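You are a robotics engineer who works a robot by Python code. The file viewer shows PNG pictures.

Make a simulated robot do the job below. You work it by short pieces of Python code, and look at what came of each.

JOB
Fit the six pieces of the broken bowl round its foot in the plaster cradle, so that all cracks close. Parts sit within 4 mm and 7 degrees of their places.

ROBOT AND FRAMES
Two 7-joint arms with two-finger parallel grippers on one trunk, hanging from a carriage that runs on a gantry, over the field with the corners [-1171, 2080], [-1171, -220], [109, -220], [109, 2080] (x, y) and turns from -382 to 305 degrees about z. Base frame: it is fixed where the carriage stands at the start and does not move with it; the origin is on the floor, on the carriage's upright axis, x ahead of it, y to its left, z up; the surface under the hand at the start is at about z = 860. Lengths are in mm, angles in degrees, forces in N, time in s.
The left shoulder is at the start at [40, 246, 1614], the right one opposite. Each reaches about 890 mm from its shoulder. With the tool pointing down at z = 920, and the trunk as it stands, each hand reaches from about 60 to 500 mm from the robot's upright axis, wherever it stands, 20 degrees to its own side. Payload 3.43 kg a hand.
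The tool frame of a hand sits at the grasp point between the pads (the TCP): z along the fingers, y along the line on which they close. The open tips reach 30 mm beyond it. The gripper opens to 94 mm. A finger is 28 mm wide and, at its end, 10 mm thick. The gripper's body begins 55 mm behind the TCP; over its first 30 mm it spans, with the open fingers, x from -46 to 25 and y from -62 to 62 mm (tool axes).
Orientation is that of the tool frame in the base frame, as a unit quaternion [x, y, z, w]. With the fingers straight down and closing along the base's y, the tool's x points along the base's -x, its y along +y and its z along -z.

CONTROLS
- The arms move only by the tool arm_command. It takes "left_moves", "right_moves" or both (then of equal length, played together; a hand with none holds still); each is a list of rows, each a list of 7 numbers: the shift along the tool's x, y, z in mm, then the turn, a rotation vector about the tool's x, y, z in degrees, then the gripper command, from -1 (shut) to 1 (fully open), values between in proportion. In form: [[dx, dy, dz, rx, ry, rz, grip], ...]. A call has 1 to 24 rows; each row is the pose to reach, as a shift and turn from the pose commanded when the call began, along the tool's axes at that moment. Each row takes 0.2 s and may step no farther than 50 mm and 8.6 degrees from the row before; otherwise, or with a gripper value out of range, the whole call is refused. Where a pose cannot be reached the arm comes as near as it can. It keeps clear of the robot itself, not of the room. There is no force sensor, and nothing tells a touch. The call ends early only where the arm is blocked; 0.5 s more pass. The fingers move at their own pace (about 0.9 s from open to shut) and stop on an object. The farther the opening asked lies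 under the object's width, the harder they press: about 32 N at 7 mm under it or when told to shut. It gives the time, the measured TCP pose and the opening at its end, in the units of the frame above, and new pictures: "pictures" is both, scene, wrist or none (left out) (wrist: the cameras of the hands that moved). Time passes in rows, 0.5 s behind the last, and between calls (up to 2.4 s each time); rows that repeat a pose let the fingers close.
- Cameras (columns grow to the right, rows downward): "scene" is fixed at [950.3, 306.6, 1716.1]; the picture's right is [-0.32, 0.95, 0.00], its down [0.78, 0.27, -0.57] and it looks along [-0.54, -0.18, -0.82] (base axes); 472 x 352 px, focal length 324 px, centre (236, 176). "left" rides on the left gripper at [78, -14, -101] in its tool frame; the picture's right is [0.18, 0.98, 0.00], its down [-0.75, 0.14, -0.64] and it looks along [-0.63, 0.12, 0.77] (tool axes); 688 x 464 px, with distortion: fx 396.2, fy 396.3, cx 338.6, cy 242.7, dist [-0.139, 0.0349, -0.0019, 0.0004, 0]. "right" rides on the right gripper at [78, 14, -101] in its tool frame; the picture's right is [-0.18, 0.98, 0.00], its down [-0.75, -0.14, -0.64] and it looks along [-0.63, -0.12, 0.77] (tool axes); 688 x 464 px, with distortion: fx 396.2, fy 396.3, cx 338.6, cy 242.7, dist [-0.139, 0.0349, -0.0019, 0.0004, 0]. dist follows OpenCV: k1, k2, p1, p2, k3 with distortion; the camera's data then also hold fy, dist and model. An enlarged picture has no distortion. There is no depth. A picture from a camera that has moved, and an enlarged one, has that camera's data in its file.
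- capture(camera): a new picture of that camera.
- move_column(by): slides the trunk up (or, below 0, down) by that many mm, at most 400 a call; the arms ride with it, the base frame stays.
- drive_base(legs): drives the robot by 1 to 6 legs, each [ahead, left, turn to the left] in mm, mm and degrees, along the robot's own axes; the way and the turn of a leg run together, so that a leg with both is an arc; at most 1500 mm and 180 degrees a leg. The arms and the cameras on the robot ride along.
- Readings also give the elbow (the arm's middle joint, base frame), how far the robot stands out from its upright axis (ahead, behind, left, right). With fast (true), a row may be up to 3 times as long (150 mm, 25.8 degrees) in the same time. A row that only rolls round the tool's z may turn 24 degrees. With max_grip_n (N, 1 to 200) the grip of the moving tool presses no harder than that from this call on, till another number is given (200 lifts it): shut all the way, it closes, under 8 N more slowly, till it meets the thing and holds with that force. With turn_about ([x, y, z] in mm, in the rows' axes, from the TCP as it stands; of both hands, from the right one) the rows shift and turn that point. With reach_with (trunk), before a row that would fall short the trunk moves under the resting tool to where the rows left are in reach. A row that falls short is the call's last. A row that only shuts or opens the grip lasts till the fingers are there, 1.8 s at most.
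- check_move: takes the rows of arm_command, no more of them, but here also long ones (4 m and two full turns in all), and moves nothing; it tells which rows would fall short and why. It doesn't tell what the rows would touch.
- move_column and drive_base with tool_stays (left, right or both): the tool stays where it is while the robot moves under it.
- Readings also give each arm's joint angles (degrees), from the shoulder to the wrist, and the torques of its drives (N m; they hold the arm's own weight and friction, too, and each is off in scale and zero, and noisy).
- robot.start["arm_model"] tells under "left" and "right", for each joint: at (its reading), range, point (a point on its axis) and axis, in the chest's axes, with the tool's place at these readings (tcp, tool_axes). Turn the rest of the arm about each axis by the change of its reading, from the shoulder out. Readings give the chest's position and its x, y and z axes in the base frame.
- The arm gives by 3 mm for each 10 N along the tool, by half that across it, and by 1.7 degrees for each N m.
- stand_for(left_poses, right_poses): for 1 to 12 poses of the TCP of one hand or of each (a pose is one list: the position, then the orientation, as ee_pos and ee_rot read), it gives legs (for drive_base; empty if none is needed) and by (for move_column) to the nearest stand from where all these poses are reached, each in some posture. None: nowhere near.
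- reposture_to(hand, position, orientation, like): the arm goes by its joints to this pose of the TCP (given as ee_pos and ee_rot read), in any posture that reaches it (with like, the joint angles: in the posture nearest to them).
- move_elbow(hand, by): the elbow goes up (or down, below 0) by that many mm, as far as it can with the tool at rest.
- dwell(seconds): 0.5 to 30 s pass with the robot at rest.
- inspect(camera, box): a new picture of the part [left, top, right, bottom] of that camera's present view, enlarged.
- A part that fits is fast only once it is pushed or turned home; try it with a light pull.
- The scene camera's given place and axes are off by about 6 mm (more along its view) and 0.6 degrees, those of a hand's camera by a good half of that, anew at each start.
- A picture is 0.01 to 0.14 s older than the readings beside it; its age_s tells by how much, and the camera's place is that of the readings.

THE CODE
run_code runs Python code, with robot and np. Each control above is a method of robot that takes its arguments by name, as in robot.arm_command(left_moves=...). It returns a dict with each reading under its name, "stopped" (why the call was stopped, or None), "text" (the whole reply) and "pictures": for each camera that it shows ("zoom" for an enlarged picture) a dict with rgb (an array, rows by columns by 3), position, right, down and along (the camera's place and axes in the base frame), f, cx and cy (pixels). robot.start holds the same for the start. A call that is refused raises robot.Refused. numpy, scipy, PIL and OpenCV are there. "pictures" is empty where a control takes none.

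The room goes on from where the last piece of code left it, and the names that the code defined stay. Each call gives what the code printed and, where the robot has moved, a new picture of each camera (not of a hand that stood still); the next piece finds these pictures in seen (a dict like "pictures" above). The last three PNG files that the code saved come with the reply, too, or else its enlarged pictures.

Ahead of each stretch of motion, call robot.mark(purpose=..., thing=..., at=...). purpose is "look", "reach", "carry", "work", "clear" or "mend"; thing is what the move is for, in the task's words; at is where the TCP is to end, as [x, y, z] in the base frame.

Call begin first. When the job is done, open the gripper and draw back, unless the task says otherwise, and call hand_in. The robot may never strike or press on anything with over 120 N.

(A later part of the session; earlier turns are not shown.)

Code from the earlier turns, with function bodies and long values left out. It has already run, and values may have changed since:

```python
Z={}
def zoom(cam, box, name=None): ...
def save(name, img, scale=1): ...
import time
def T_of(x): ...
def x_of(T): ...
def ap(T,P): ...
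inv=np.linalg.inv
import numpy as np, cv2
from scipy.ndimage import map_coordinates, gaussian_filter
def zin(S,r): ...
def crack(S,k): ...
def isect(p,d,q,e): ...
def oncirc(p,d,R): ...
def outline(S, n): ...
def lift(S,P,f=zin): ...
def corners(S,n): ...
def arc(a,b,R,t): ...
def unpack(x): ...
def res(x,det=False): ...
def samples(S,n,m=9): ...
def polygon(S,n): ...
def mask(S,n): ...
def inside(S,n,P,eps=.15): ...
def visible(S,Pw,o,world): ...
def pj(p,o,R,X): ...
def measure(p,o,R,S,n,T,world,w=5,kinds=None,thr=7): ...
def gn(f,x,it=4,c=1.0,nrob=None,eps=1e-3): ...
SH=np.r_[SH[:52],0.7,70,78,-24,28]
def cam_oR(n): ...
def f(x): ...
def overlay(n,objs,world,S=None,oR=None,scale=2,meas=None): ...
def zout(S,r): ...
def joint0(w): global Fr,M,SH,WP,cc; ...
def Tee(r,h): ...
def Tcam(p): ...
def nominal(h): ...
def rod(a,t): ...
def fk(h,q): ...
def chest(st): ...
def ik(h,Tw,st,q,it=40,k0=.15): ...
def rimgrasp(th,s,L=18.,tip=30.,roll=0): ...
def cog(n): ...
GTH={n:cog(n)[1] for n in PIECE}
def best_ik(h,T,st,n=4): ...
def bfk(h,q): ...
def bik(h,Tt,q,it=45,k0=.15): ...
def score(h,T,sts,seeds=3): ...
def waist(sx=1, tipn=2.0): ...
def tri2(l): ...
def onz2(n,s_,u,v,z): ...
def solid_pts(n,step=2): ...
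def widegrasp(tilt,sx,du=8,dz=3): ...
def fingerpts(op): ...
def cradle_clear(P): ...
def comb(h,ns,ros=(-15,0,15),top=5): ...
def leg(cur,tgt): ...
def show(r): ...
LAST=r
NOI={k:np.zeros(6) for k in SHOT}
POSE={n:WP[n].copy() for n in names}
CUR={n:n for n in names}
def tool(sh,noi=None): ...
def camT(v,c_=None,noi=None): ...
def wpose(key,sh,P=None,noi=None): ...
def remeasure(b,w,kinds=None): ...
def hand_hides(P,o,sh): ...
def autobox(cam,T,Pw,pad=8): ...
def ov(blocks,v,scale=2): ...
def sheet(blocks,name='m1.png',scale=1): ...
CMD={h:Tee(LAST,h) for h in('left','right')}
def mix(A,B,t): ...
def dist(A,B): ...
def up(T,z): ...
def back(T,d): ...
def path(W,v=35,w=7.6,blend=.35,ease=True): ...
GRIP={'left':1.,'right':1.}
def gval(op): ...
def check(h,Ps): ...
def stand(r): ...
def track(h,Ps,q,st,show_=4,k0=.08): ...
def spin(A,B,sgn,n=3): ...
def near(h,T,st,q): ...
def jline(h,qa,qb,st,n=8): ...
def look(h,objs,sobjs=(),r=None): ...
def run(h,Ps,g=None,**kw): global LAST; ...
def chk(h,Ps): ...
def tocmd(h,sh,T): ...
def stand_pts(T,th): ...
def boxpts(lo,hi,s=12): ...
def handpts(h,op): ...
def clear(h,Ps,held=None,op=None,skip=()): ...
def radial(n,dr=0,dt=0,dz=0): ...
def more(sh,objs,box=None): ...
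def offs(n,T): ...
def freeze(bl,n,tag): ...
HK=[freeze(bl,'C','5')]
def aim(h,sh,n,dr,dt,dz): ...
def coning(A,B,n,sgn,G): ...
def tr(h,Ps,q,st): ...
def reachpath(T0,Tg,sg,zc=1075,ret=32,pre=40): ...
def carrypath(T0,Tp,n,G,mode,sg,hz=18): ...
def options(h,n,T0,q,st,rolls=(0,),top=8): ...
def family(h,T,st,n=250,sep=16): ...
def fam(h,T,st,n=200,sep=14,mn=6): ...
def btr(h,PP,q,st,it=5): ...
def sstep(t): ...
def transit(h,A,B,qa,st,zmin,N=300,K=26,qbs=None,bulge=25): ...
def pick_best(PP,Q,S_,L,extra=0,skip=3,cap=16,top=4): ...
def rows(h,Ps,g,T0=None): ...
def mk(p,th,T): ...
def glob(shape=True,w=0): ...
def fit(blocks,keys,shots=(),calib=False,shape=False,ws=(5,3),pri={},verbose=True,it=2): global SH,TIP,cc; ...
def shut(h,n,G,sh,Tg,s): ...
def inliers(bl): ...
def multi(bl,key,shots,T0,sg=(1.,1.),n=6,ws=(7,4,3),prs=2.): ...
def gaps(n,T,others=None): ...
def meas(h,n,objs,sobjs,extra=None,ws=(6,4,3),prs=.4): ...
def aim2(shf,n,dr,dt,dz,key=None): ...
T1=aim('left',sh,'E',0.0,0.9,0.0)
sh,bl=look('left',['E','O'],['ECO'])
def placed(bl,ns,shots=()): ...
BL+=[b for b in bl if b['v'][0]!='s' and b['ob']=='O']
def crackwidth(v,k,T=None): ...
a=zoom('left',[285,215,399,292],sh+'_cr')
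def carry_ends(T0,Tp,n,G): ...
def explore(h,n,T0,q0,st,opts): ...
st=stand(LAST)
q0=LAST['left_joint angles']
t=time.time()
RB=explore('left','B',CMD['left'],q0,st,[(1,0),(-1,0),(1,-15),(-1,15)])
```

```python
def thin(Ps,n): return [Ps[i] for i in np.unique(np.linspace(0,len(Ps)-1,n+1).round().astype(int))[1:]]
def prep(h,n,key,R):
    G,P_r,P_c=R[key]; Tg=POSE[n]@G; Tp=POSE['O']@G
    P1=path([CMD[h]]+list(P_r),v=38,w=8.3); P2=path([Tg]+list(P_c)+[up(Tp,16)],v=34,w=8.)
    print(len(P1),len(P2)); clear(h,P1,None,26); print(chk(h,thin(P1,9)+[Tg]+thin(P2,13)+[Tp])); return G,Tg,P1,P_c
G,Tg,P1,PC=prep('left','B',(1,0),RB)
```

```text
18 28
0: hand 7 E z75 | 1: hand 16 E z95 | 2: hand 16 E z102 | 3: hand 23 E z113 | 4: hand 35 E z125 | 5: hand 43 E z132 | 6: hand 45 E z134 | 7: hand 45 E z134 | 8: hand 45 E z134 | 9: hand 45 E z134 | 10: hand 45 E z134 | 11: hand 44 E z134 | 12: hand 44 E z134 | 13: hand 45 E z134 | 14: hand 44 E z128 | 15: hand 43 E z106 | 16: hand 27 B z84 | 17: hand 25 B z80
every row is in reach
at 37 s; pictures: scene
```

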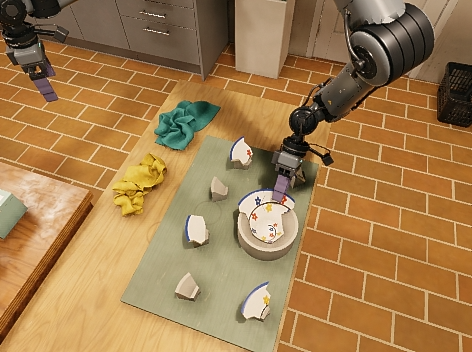

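```python
mk('reach','third bowl piece',Tg)
run('left',P1,gval(26))
sh,bl=look('left',['B','A','O','E','C'],['B','ECO'])
hb=[b for b in bl if b['v'][0]!='s']
fit(hb,[],[sh],ws=(12,6,3)); print(NOI[sh],'target in tool',x_of(inv(tool(sh))@Tg)); placed([b for b in bl if b['ob'] in 'EC'],'EC'); 
for b in bl: remeasure(b,3)
sheet(bl)
```

```text
t 41.2 stopped None pos [390.4, 237.4, 996.4] err [ 0.49 -0.73 -1.72 -0.15 -0.01  0.  ] open 26.7 q [-39.2, 17.6, -10.5, 98.7, 47.9, -101.2, 42.3] chest [104.8, 14.5, 1612.8]
["left joints allow a turn about the tool's z of: [290.0, -150.0]"]
l18 cam-tool vs ee [-0.46  0.99  0.74 -0.08 -0.01  0.02] mean vs cmd [ 0.26 -0.24 -1.36 -0.19 -0.02  0.01]
l18_B/B:96:0.38 l18_O/O:0:0.00 l18_E/Ep:0:0.00
[-0.26 -0.7   0.41  0.02  0.   -0.09] target in tool [ 0.01  0.81 42.95  0.16  0.01  0.08]
l18_E/Ep:0:0.00 sl18_ECO/Ep:108:0.31 sl18_ECO/Cp:111:0.20
E [ 0.11  0.48 -0.31  0.9   0.82  0.83] {'O': -0.52, 'C': -0.38}
C [ 0.41  0.5  -0.44 -0.23  0.    0.51] {'O': 0.08, 'E': -0.39}
at 41 s; pictures: scene, left, m1.png
```

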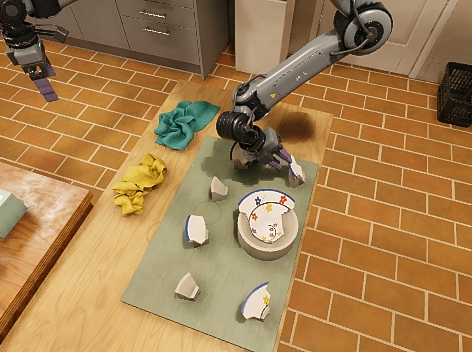

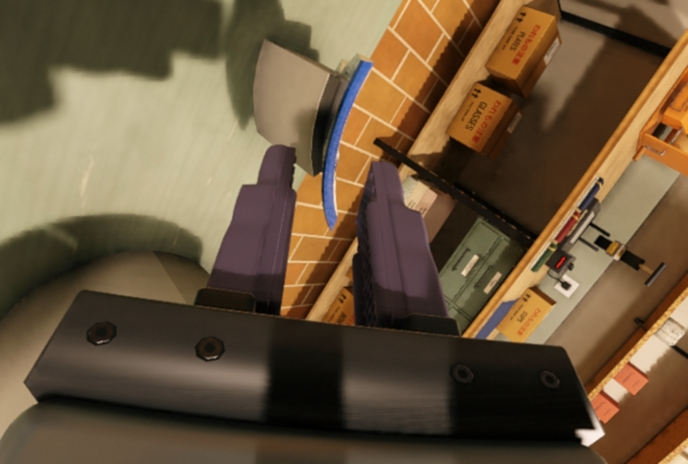

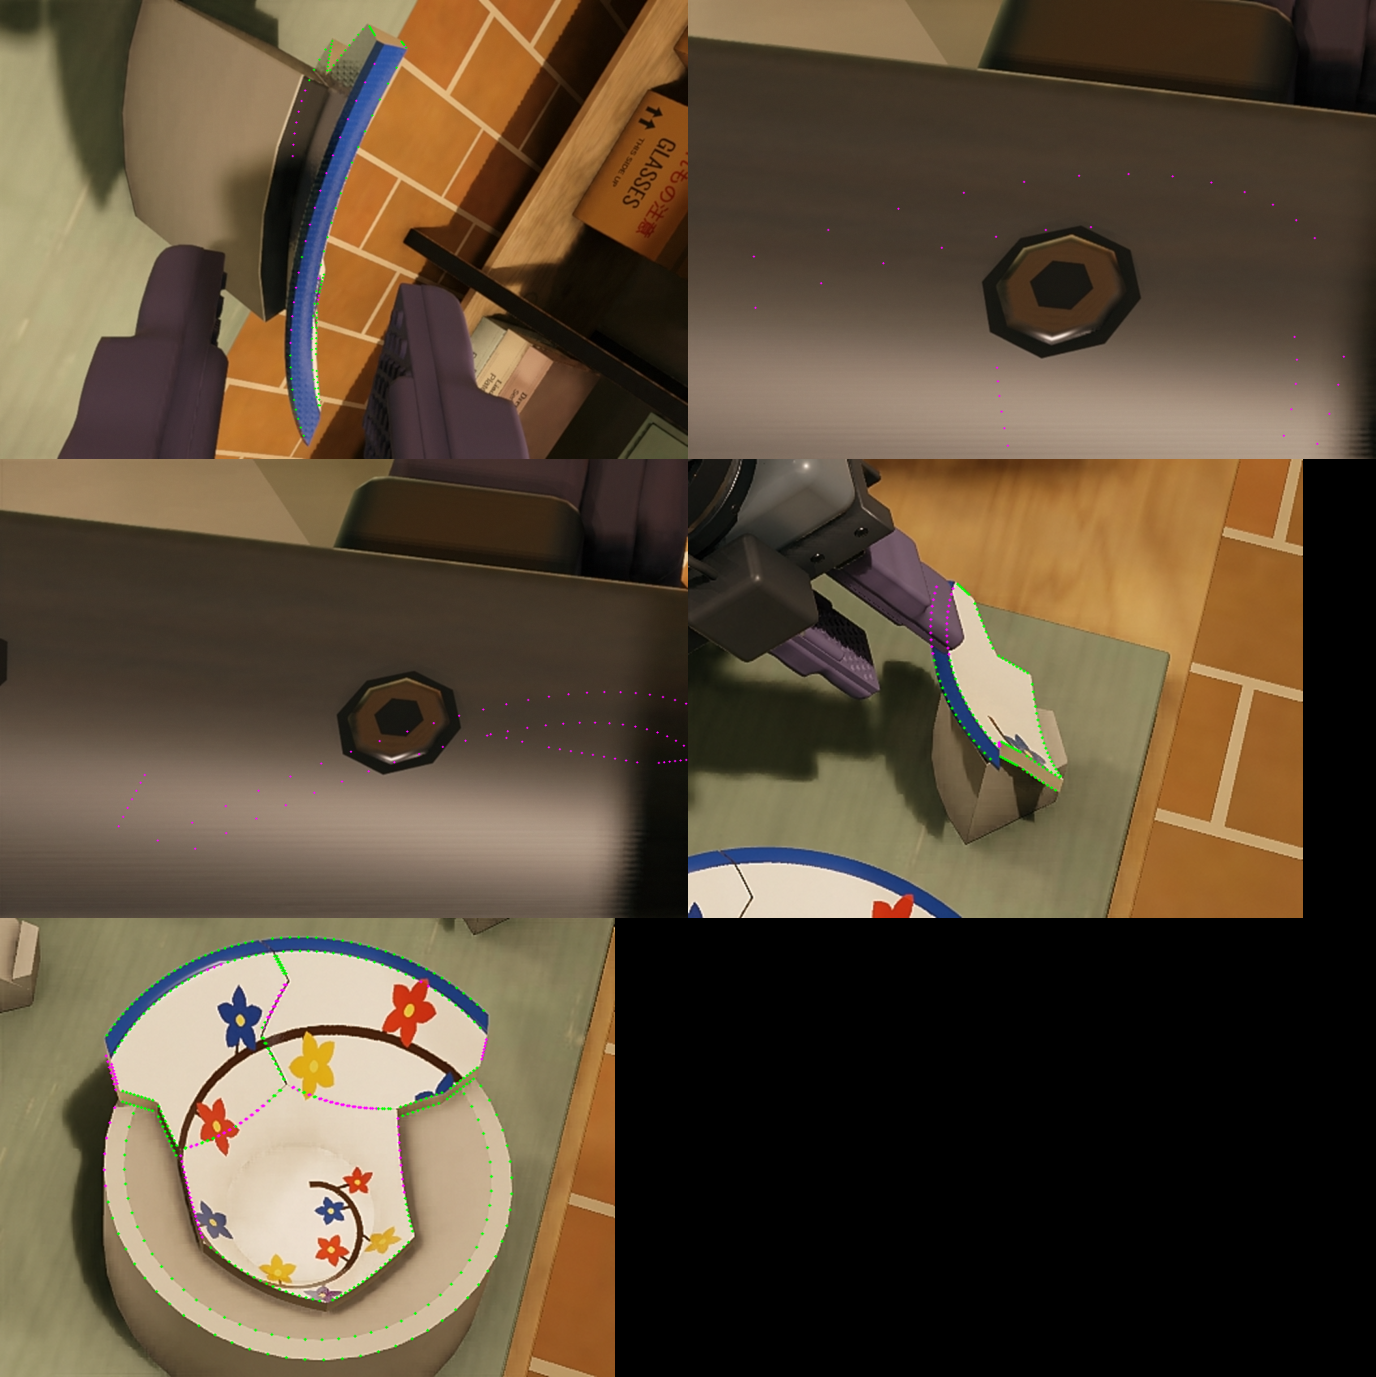

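```python
BL+=[b for b in bl if b['ob']=='B']
POSE['Ep']=POSE['O']@T_of([0,0,0,0,0,.3]); POSE['Cp']=POSE['O']@T_of([0,0,0,0,0,.5])
def grasp(h,n,G,s,sh):
    Gb=G@T_of([0,s*.9,0,0,0,0]); Tc=tocmd(h,sh,POSE[n]@Gb); Ps=path([CMD[h],back(Tc,24),Tc],v=16)
    ok=run(h,Ps+[Tc,Tc],[GRIP[h]]*(len(Ps)+1)+[-1],max_grip_n=25)
    T0=inv(G@T_of([0,s*.9,.6,0,0,0])); POSE[n+'@']=T0; CUR[n]=n+'@'
    sh,bl=look(h,[n],[n]); sd=multi(bl,n+'@',[sh],T0,sg=(.7,.6),n=8,prs=1.2)
    print('noise',NOI[sh],'shard vs plan',x_of(POSE[n+'@']@G),'sd',sd[:6],'moved on stand',offs(n,POSE['O']@inv(POSE[n])@wpose(n+'@',sh))); sheet(bl); return sh,bl
sh,bl=grasp('left','B',G,1,sh)
```

```text
t 43.4 stopped None pos [376.3, 265.0, 964.9] err [ 1.16  0.72 -0.6   0.26  0.18  0.06] open 6.0 q [-40.0, 10.6, -4.2, 92.3, 46.3, -92.0, 36.8] chest [104.8, 14.5, 1612.8]
["left joints allow a turn about the tool's z of: [310.0, -160.0]"]
l19 cam-tool vs ee [-0.98 -0.38 -0.7   0.03 -0.17  0.15] mean vs cmd [ 0.67  0.53 -0.95  0.28  0.1   0.13]
102 102 102 102 102 102 102 101 l19_B/B@:39:0.18 sl19_B/B@:87:0.26
noise [-0.86 -0.75  0.2  -0.04 -0.   -0.02] shard vs plan [-0.21 -0.73 -0.59 -0.08 -0.02 -0.08] sd [0.09 0.47 0.44 0.1  0.17 0.17] moved on stand [-0.11  0.3   0.62 -0.14 -0.33 -0.02]
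at 43 s; pictures: scene, left, m1.png
```

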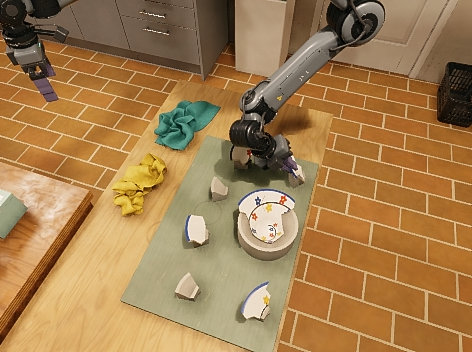

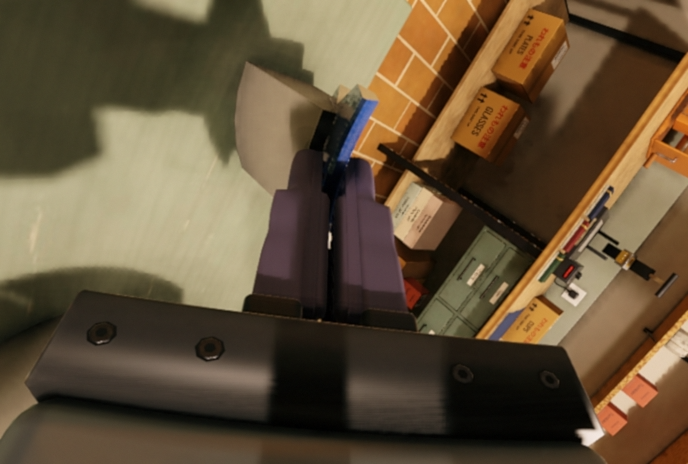

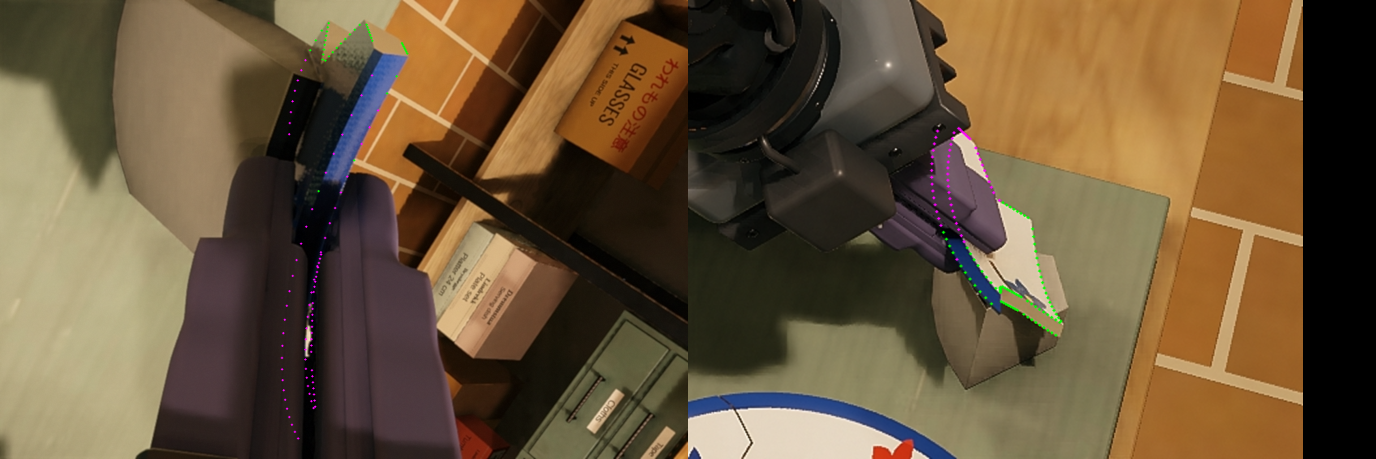

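```python
for dr,dt in((3,-2),(3,-2.5),(3,-3),(3,-3.5),(3.2,-4)): print(dr,dt,gaps('B',POSE['O']@radial('B',dr,dt,0)))
HK.append(freeze(bl,'B','19')); BL+=bl
def plan_carry(h,n,dr,dt,hz=15,N=300,zmin=1078):
    Gm=inv(POSE[n+'@']); Tp=POSE['O']@radial(n,dr,dt,0)@Gm; st=stand(LAST); q0=LAST[h+'_joint angles']
    a,b=carry_ends(CMD[h],Tp,n,Gm); Qg,Sg=tr(h,[mix(CMD[h],a,.5),a],q0,st)
    P2,Q2,S2,L2=transit(h,a,b,Qg[-1],st,zmin,N=N,K=22); Q3,S3=btr(h,np.tile(np.array([mix(b,Tp,.5),Tp]),(len(P2),1,1,1)),Q2[:,-1],st)
    j=pick_best(P2,Q2,S2,L2,np.minimum(S3.min(1),20),top=3); print(Q3[j,-1].round())
    Ps=path([CMD[h]]+list(P2[j])+[up(Tp,hz+13)],v=34,w=8.2)+[up(Tp,hz+4),up(Tp,hz)]; print(len(Ps)); clear(h,Ps,n,7); print(chk(h,thin(Ps,23)+[Tp])); return Tp,Ps
Tp,P2=plan_carry('left','B',3,-3.2)
```

```text
3 -2 {'O': 2.98, 'E': 1.84}
3 -2.5 {'O': 3.0, 'E': 2.33}
3 -3 {'O': 3.01, 'E': 2.83}
3 -3.5 {'O': 3.02, 'E': 3.32}
3.2 -4 {'O': 3.23, 'E': 3.79}
290 score 28.1 margin 11 rows 23.2 jl 137 [-42.  74. -70.  79.  60.  14. -20.]
87 score 26.4 margin 9 rows 22.8 jl 131 [-43.  73. -69.  79.  60.  14. -20.]
132 score 26.3 margin 9 rows 23.1 jl 139 [-38.  74. -76.  78.  62.  12. -19.]
[-36.  61. -68.  62.  53.  20. -19.]
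30
0: hand 18 standB z71 shard 6 standB | 1: hand 50 standB z104 shard 26 standB | 2: hand 74 standB z128 shard 39 standB | 3: hand 77 standB z132 shard 38 standB | 4: hand 84 standB z139 shard 42 standB | 5: hand 87 E z147 shard 51 standB | 6: hand 90 E z156 shard 57 E | 7: hand 93 E z162 shard 54 E | 8: hand 93 E z165 shard 50 E | 9: hand 92 E z166 shard 45 E | 10: hand 90 E z166 shard 41 E | 11: hand 89 E z166 shard 37 E | 12: hand 88 E z165 shard 35 E | 13: hand 87 E z165 shard 32 E | 14: hand 86 E z165 shard 31 E | 15: hand 84 E z165 shard 30 E | 16: hand 82 E z165 shard 30 E | 17: hand 80 E z165 shard 31 E | 18: hand 79 E z165 shard 32 E | 19: hand 78 E z165 shard 35 E | 20: hand 77 E z165 shard 38 E | 21: hand 73 E z160 shard 39 E | 22: hand 67 E z152 shard 39 E | 23: hand 59 E z144 shard 37 E | 24: hand 54 E z138 shard 36 E | 25: hand 54 E z135 shard 36 E | 26: hand 35 E z107 shard 18 E | 27: hand 29 E z95 shard 11 E | 28: hand 22 cradle z86 shard 6 E | 29: hand 18 cradle z82 shard 4 E
every row is in reach
at 43 s; pictures: scene
```

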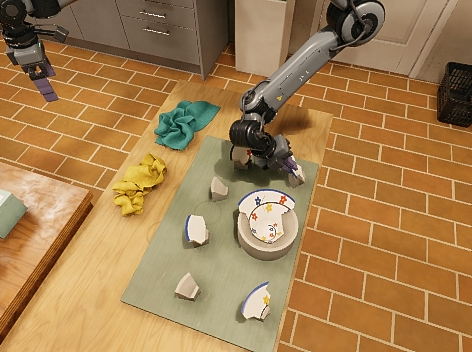

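```python
mk('carry','third bowl piece',Tp)
run('left',P2)
sh,bl=meas('left','B',['B','O','C','D'],['BECO'],prs=1.)
```

```text
t 46.9 stopped None pos [443.2, 301.2, 1079.8] err [-1.86 -0.3  -1.62 -0.1   0.11 -0.08] open 6.2 q [-47.4, 75.4, -66.1, 117.0, 61.3, -37.4, 31.5] chest [104.1, 14.5, 1612.1]
["left joints allow a turn about the tool's z of: [200.0, -140.0]"]
t 50.4 stopped None pos [530.1, 349.0, 990.9] err [ 0.68  0.84  0.79  0.01  0.35 -0.19] open 6.2 q [-37.2, 64.4, -68.3, 66.7, 54.7, 17.9, -19.1] chest [104.1, 14.5, 1612.1]
["left joints allow a turn about the tool's z of: [160.0, -290.0]"]
l20 cam-tool vs ee [-1.41 -1.23 -0.32 -0.09 -0.28  0.03] mean vs cmd [-0.03  0.23  0.63 -0.03  0.21 -0.18]
l20_B/B@:47:0.35 l20_O/O:123:0.35 l20_C/Cp:57:0.39 l20_D/D:139:0.37 sl20_BECO/B@:114:0.28 sl20_BECO/Ep:78:0.74 sl20_BECO/Cp:108:0.51 sl20_BECO/O:122:0.48
noise [-0.38  0.44 -0.42 -0.08 -0.18 -0.1 ] slip [-0.2  -0.16  0.51 -0.38 -0.01 -0.13] 
offset [ 1.83 -2.61 15.03  0.25  0.5   0.32] {'O': 1.52, 'E': 2.72} tool vs cmd [-0.41  0.67  0.22 -0.11  0.03 -0.28] sd [0.08 0.05 0.14]
at 50 s; pictures: scene, left, m1.png
```

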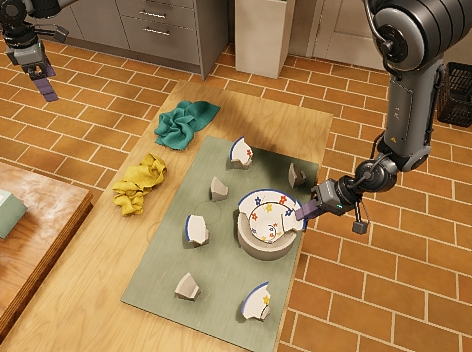

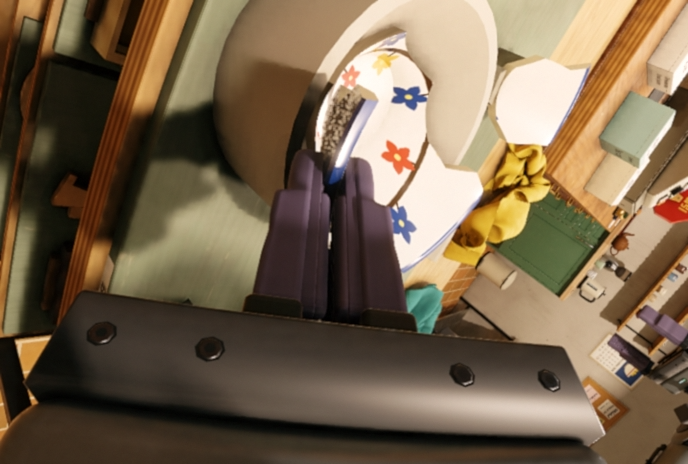

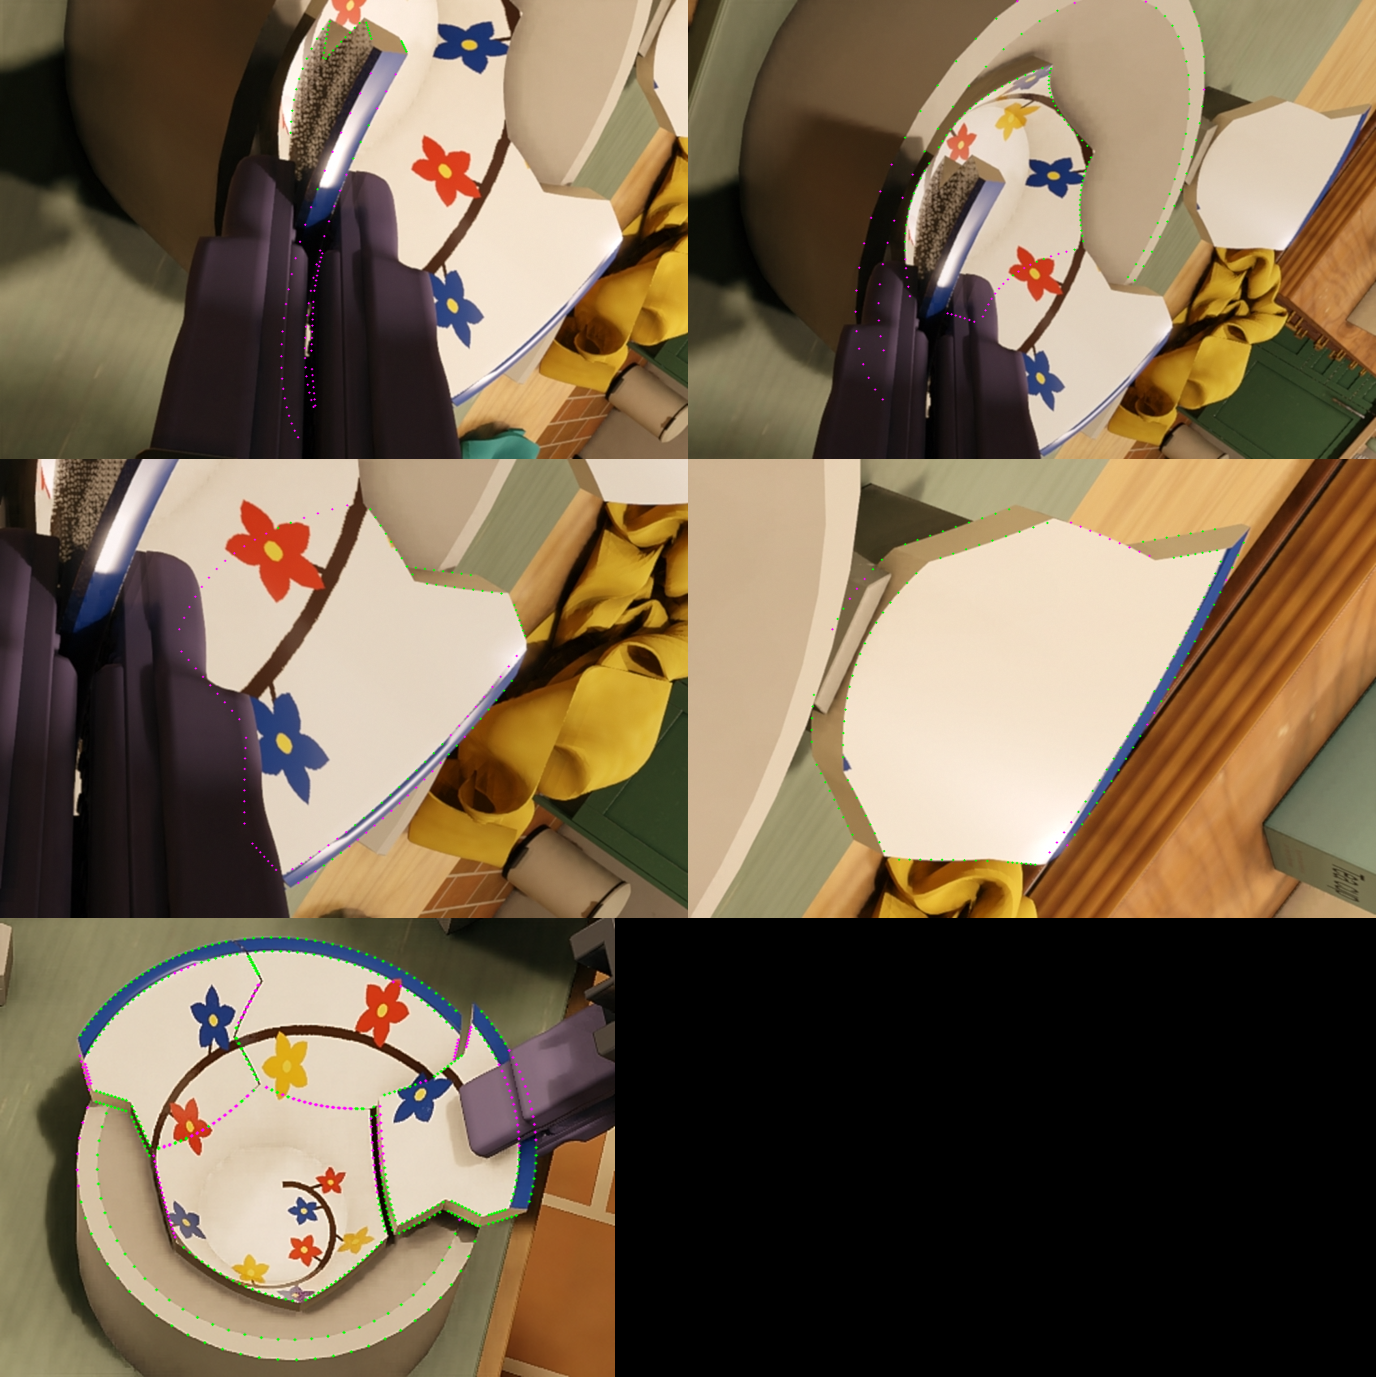

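```python
POSE['Cq']=POSE['O']@T_of([0,0,0,0,0,.25])
for b in BL:
    if b['key']=='Cp': b['key']='Cq'
    b['world']={o:('Cq' if k=='Cp' else k) for o,k in b['world'].items()}
HK.append(freeze(bl,'B','20')); BL+=[b for b in bl if b['ob'] in 'BOD']
def lower(h,sh,n,dr,dt,end):
    A=aim(h,sh,n,dr,dt,11.5); B=aim(h,sh,n,dr,dt,1.2*dr+2.0); Cc=aim(h,sh,n,*end)
    return run(h,[A,mix(A,B,.6),B,mix(B,Cc,.45),mix(B,Cc,.85),Cc])
lower('left',sh,'B',3,-3,(0.6,-0.7,1.2))
sh,bl=meas('left','B',['B','O','C','D'],['BECO'],prs=.6)
a=zoom('scene',[236,183,314,241],'sx_2'); save('m2.png',a['rgb'],3); print(crackwidth('sx_2',0),crackwidth('sx_2',1))
```

```text
t 52.0 stopped None pos [528.9, 346.5, 977.3] err [ 0.47  1.08  1.   -0.25 -0.25 -0.17] open 6.2 q [-35.6, 62.3, -68.3, 63.8, 52.9, 19.0, -19.6] chest [104.0, 14.5, 1612.1]
["left joints allow a turn about the tool's z of: [170.0, -300.0]"]
l21 cam-tool vs ee [-0.87 -0.95 -1.87  0.13  0.03  0.1 ] mean vs cmd [ 0.04  0.6   0.06 -0.19 -0.23 -0.12]
l21_B/B@:20:0.27 l21_O/O:114:0.39 l21_C/Cp:56:0.38 l21_D/D:135:0.31 sl21_BECO/B@:96:0.19 sl21_BECO/Ep:89:0.64 sl21_BECO/Cp:109:0.54 sl21_BECO/O:122:0.46
noise [-0.01 -0.1   0.41  0.   -0.09 -0.13] slip [ 0.14  0.01 -0.19  0.08  0.05 -0.02] 
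offset [ 0.71 -1.06  1.04  0.22 -0.01 -0.19] {'O': 0.6, 'E': 1.09} tool vs cmd [ 0.02  0.5   0.47 -0.19 -0.32 -0.25] sd [0.08 0.06 0.14]
[0.66, 0.67, 0.66] [0.82, 1.28, 0.86]
at 52 s; pictures: scene, left, m1.png, m2.png
```

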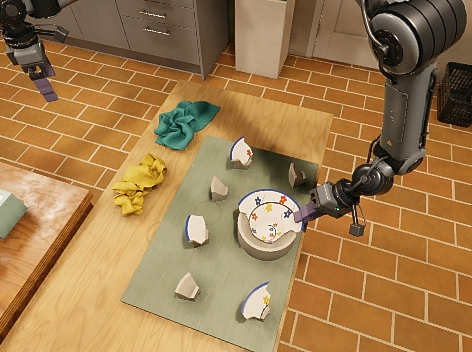

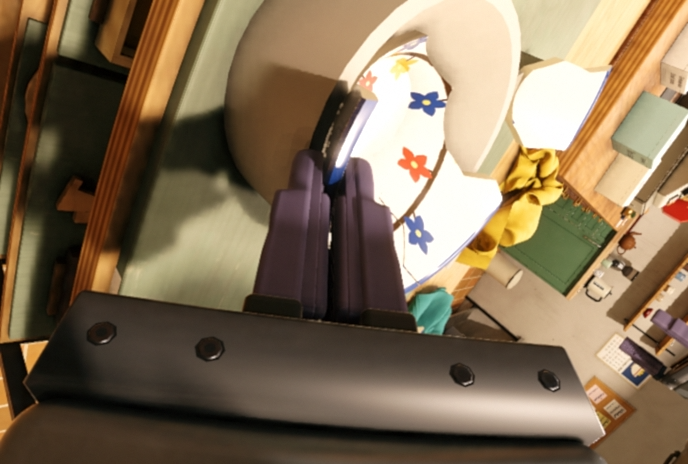

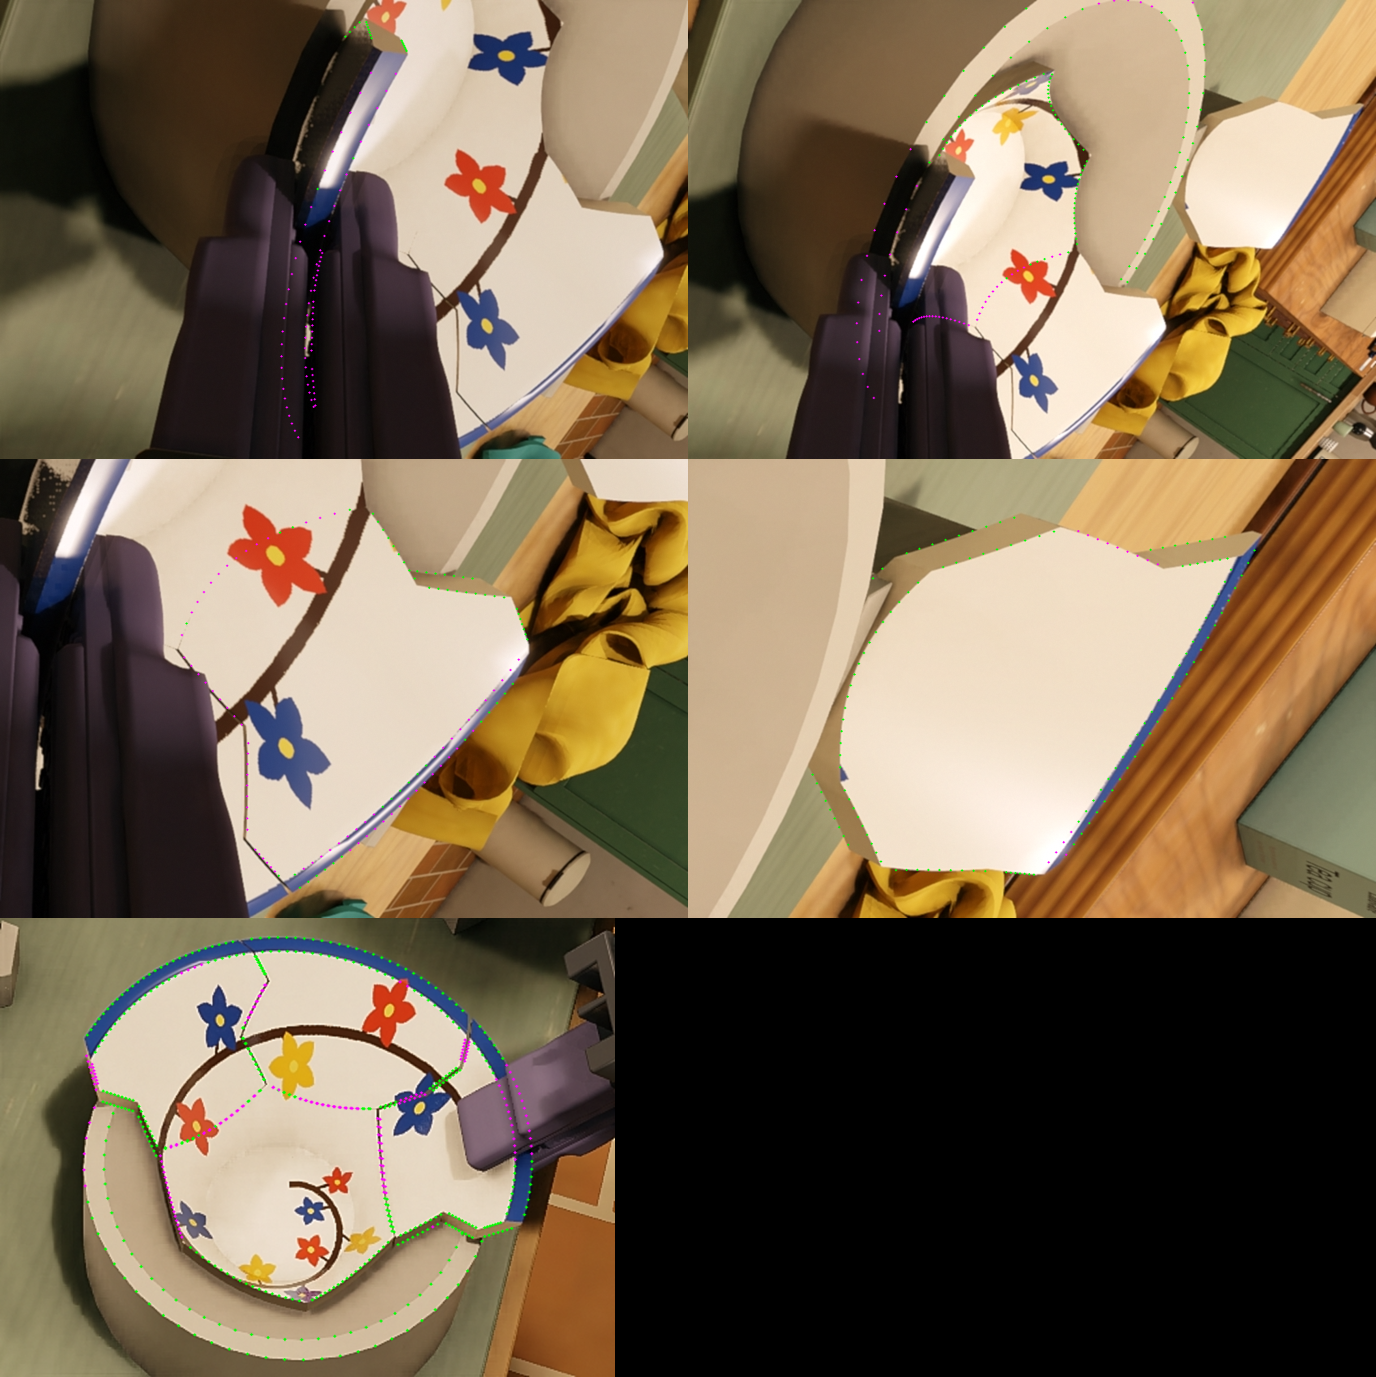

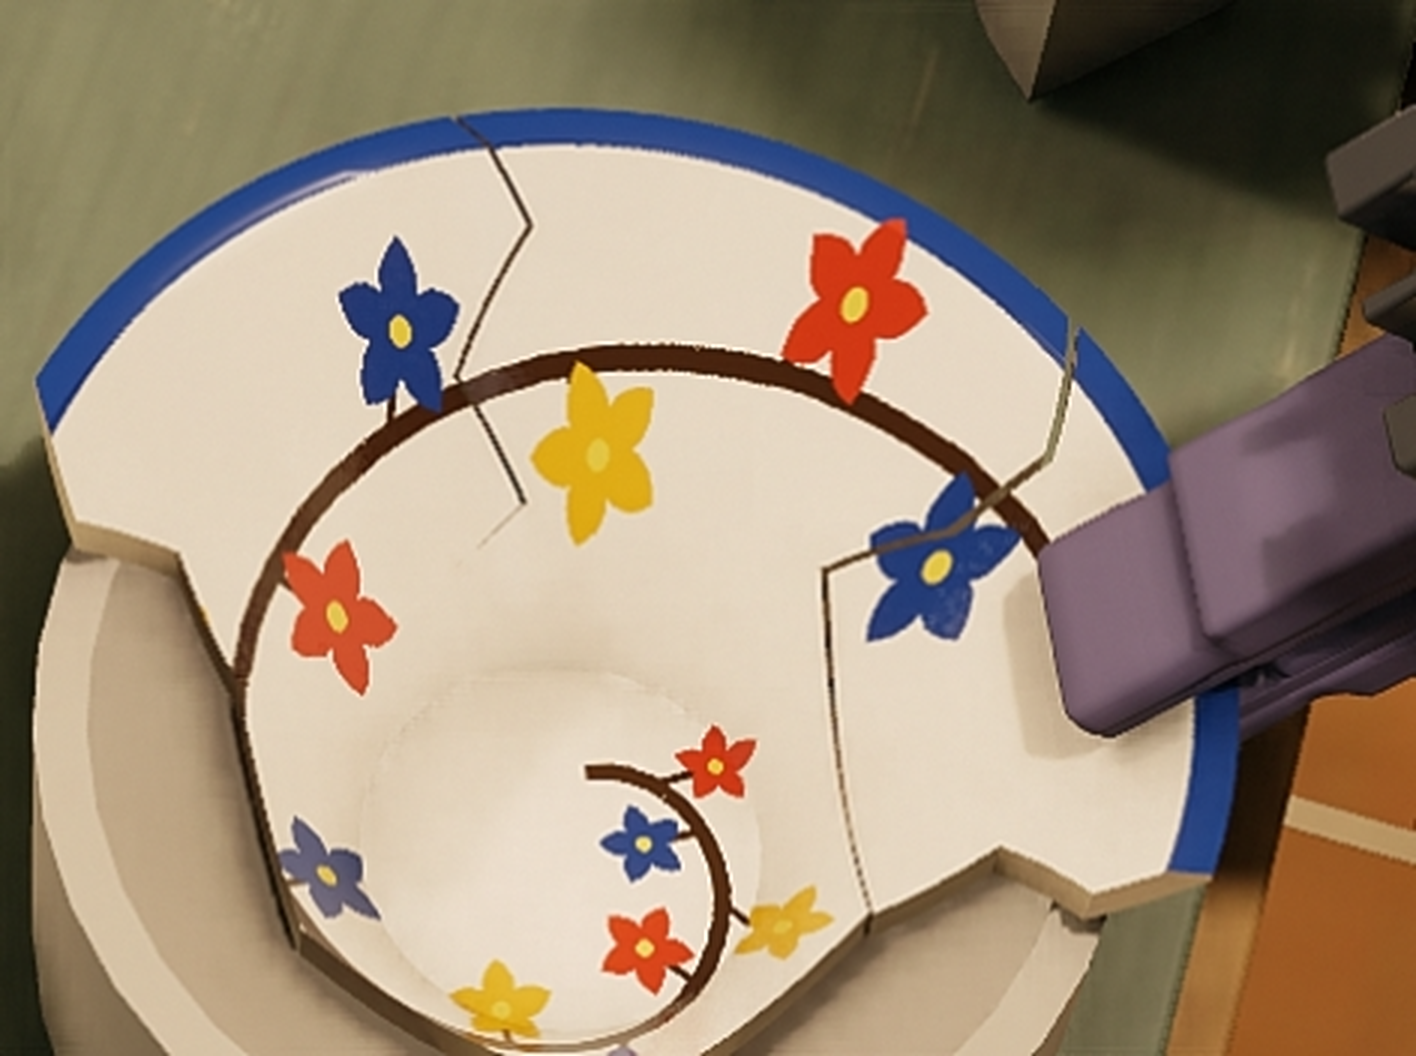

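```python
HK.append(freeze(bl,'B','21'))
T1=aim('left',sh,'B',0.0,0.7,0.1); mk('work','third bowl piece',T1)
run('left',[mix(CMD['left'],T1,.6),T1])
sh,bl=meas('left','B',['B','O','C','D'],['BECO'],prs=.6)
a=zoom('scene',[236,183,314,241],'sx_3'); save('m2.png',a['rgb'],3); print(crackwidth('sx_3',0),crackwidth('sx_3',1))
save('m1.png',np.abs(Z['sx_3']['rgb'].astype(int)-Z['sx_2']['rgb']).clip(0,85).astype(np.uint8)*3,2)
```

```text
t 52.7 stopped None pos [526.3, 346.6, 977.6] err [ 0.11  0.47 -1.13 -0.14  0.09  0.2 ] open 6.2 q [-35.6, 62.0, -68.3, 64.0, 53.1, 18.4, -20.3] chest [104.2, 14.6, 1612.2]
["left joints allow a turn about the tool's z of: [170.0, -300.0]"]
l22 cam-tool vs ee [ 0.17 -0.88  0.78 -0.04 -0.15 -0.03] mean vs cmd [ 0.2   0.04 -0.74 -0.16  0.01  0.19]
l22_B/B@:23:0.21 l22_O/O:113:0.37 l22_C/Cp:58:0.33 l22_D/D:137:0.38 sl22_BECO/B@:93:0.26 sl22_BECO/Ep:86:0.64 sl22_BECO/Cp:109:0.54 sl22_BECO/O:122:0.46
noise [ 0.22  0.35  0.71 -0.06 -0.13 -0.11] slip [ 0.09 -0.07 -0.4   0.08 -0.03  0.16] 
offset [ 0.75  0.08  0.65 -0.44 -0.04 -0.27] {'O': 0.59, 'E': 0.13} tool vs cmd [ 0.42  0.39 -0.03 -0.22 -0.12  0.08] sd [0.08 0.05 0.14]
[0.69, 0.68, 0.65] [0.33, 0.53, 0.47]
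at 53 s; pictures: scene, m2.png, m1.png
```

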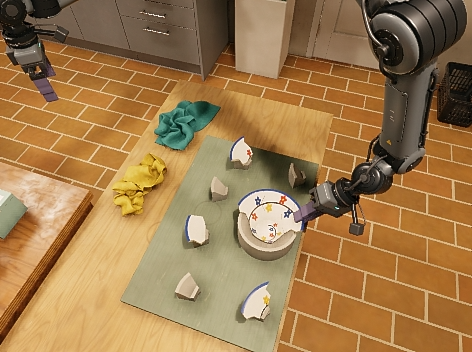

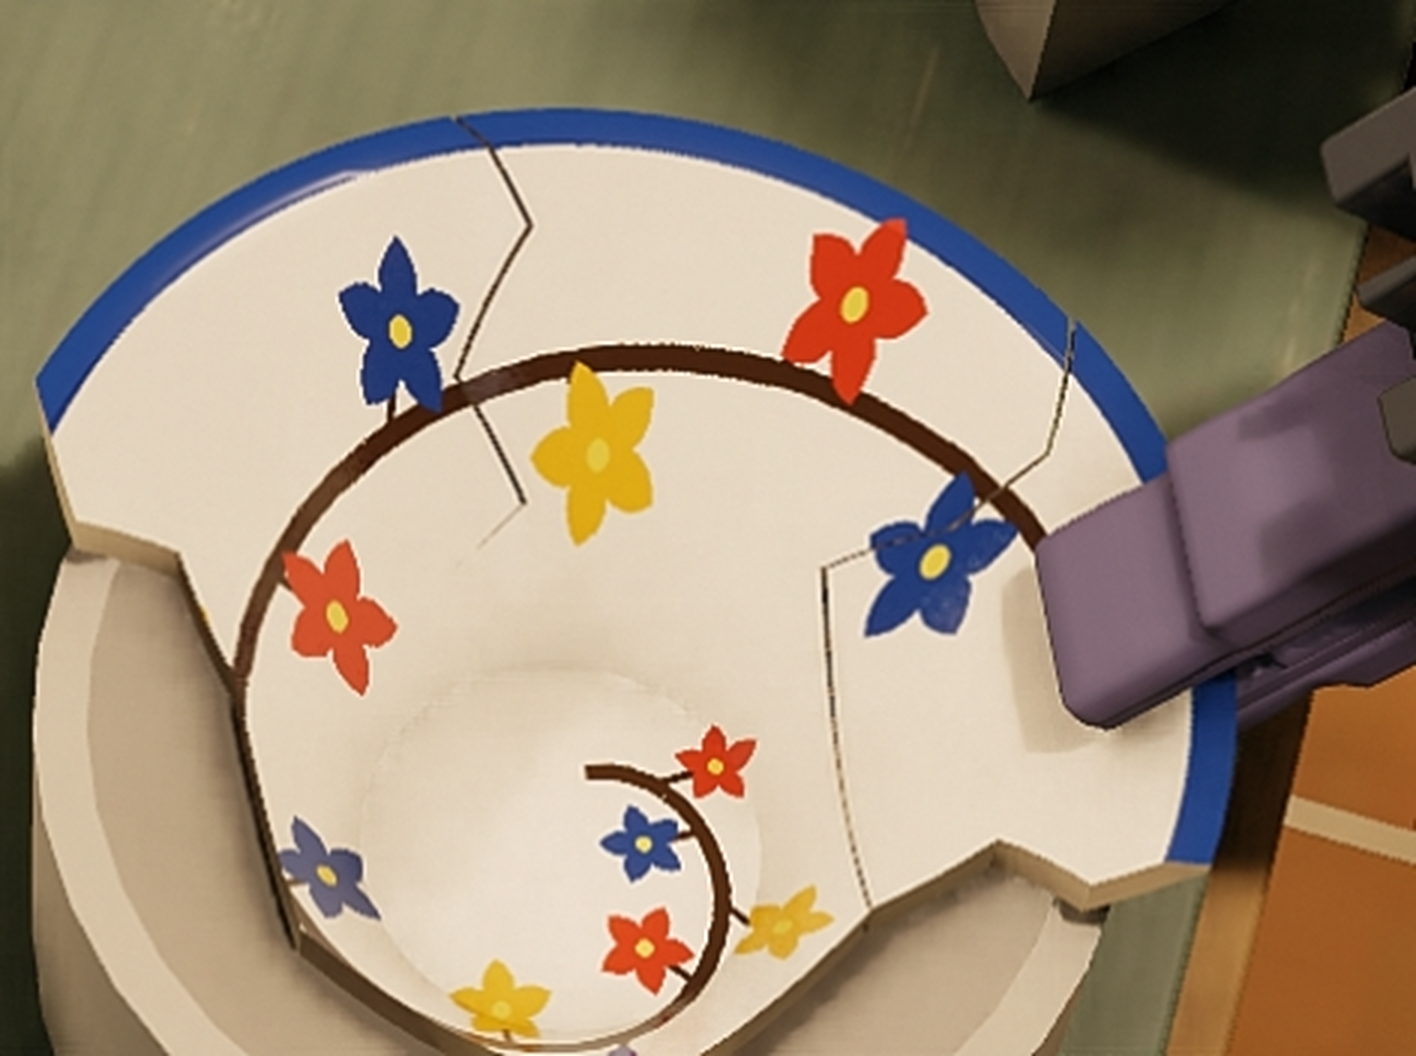

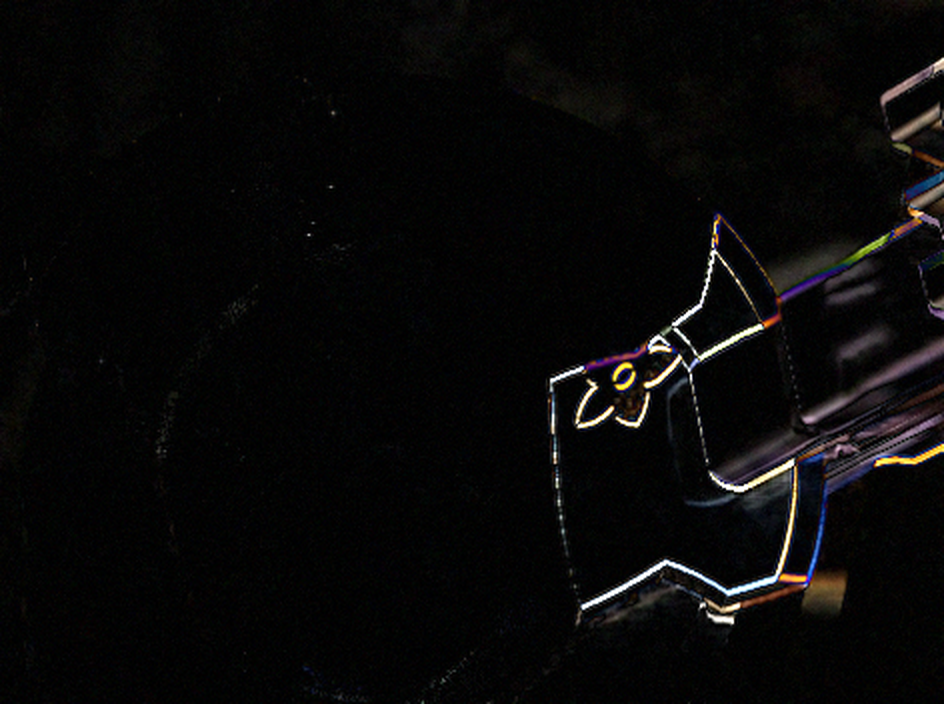

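```python
HK.append(freeze(bl,'B','22'))
T1=aim('left',sh,'B',-0.1,1.0,-0.2)
run('left',[T1])
sh,bl=meas('left','B',['B','O','C','D'],['BECO'],prs=.6)
a=zoom('scene',[236,183,314,241],'sx_4'); save('m2.png',a['rgb'],3); print(crackwidth('sx_4',0),crackwidth('sx_4',1))
save('m1.png',np.abs(Z['sx_4']['rgb'].astype(int)-Z['sx_3']['rgb']).clip(0,85).astype(np.uint8)*3,2)
```

```text
t 53.1 stopped None pos [526.3, 344.3, 976.6] err [-0.02  1.4  -0.2  -0.27  0.14 -0.12] open 6.2 q [-35.7, 61.9, -68.1, 64.2, 53.0, 18.3, -19.8] chest [104.2, 14.8, 1612.2]
["left joints allow a turn about the tool's z of: [170.0, -300.0]"]
l23 cam-tool vs ee [-0.05 -2.66 -1.17  0.03  0.02  0.  ] mean vs cmd [-0.04  0.06 -0.78 -0.25  0.15 -0.11]
l23_B/B@:22:0.40 l23_O/O:114:0.29 l23_C/Cp:54:0.33 l23_D/D:145:0.35 sl23_BECO/B@:88:0.29 sl23_BECO/Ep:86:0.81 sl23_BECO/Cp:113:0.79 sl23_BECO/O:119:0.45
noise [ 0.05 -0.05 -0.36  0.01  0.05 -0.05] slip [-0.06  0.11  0.66  0.08 -0.04 -0.16] 
offset [ 0.42  1.24 -0.05  0.04 -0.05  0.5 ] {'O': 0.1, 'E': -0.81} tool vs cmd [ 0.    0.01 -1.14 -0.25  0.2  -0.17] sd [0.08 0.06 0.14]
[0.51, 0.48, 0.34] [0.12, 0.55, 0.25]
at 53 s; pictures: scene, m2.png, m1.png
```

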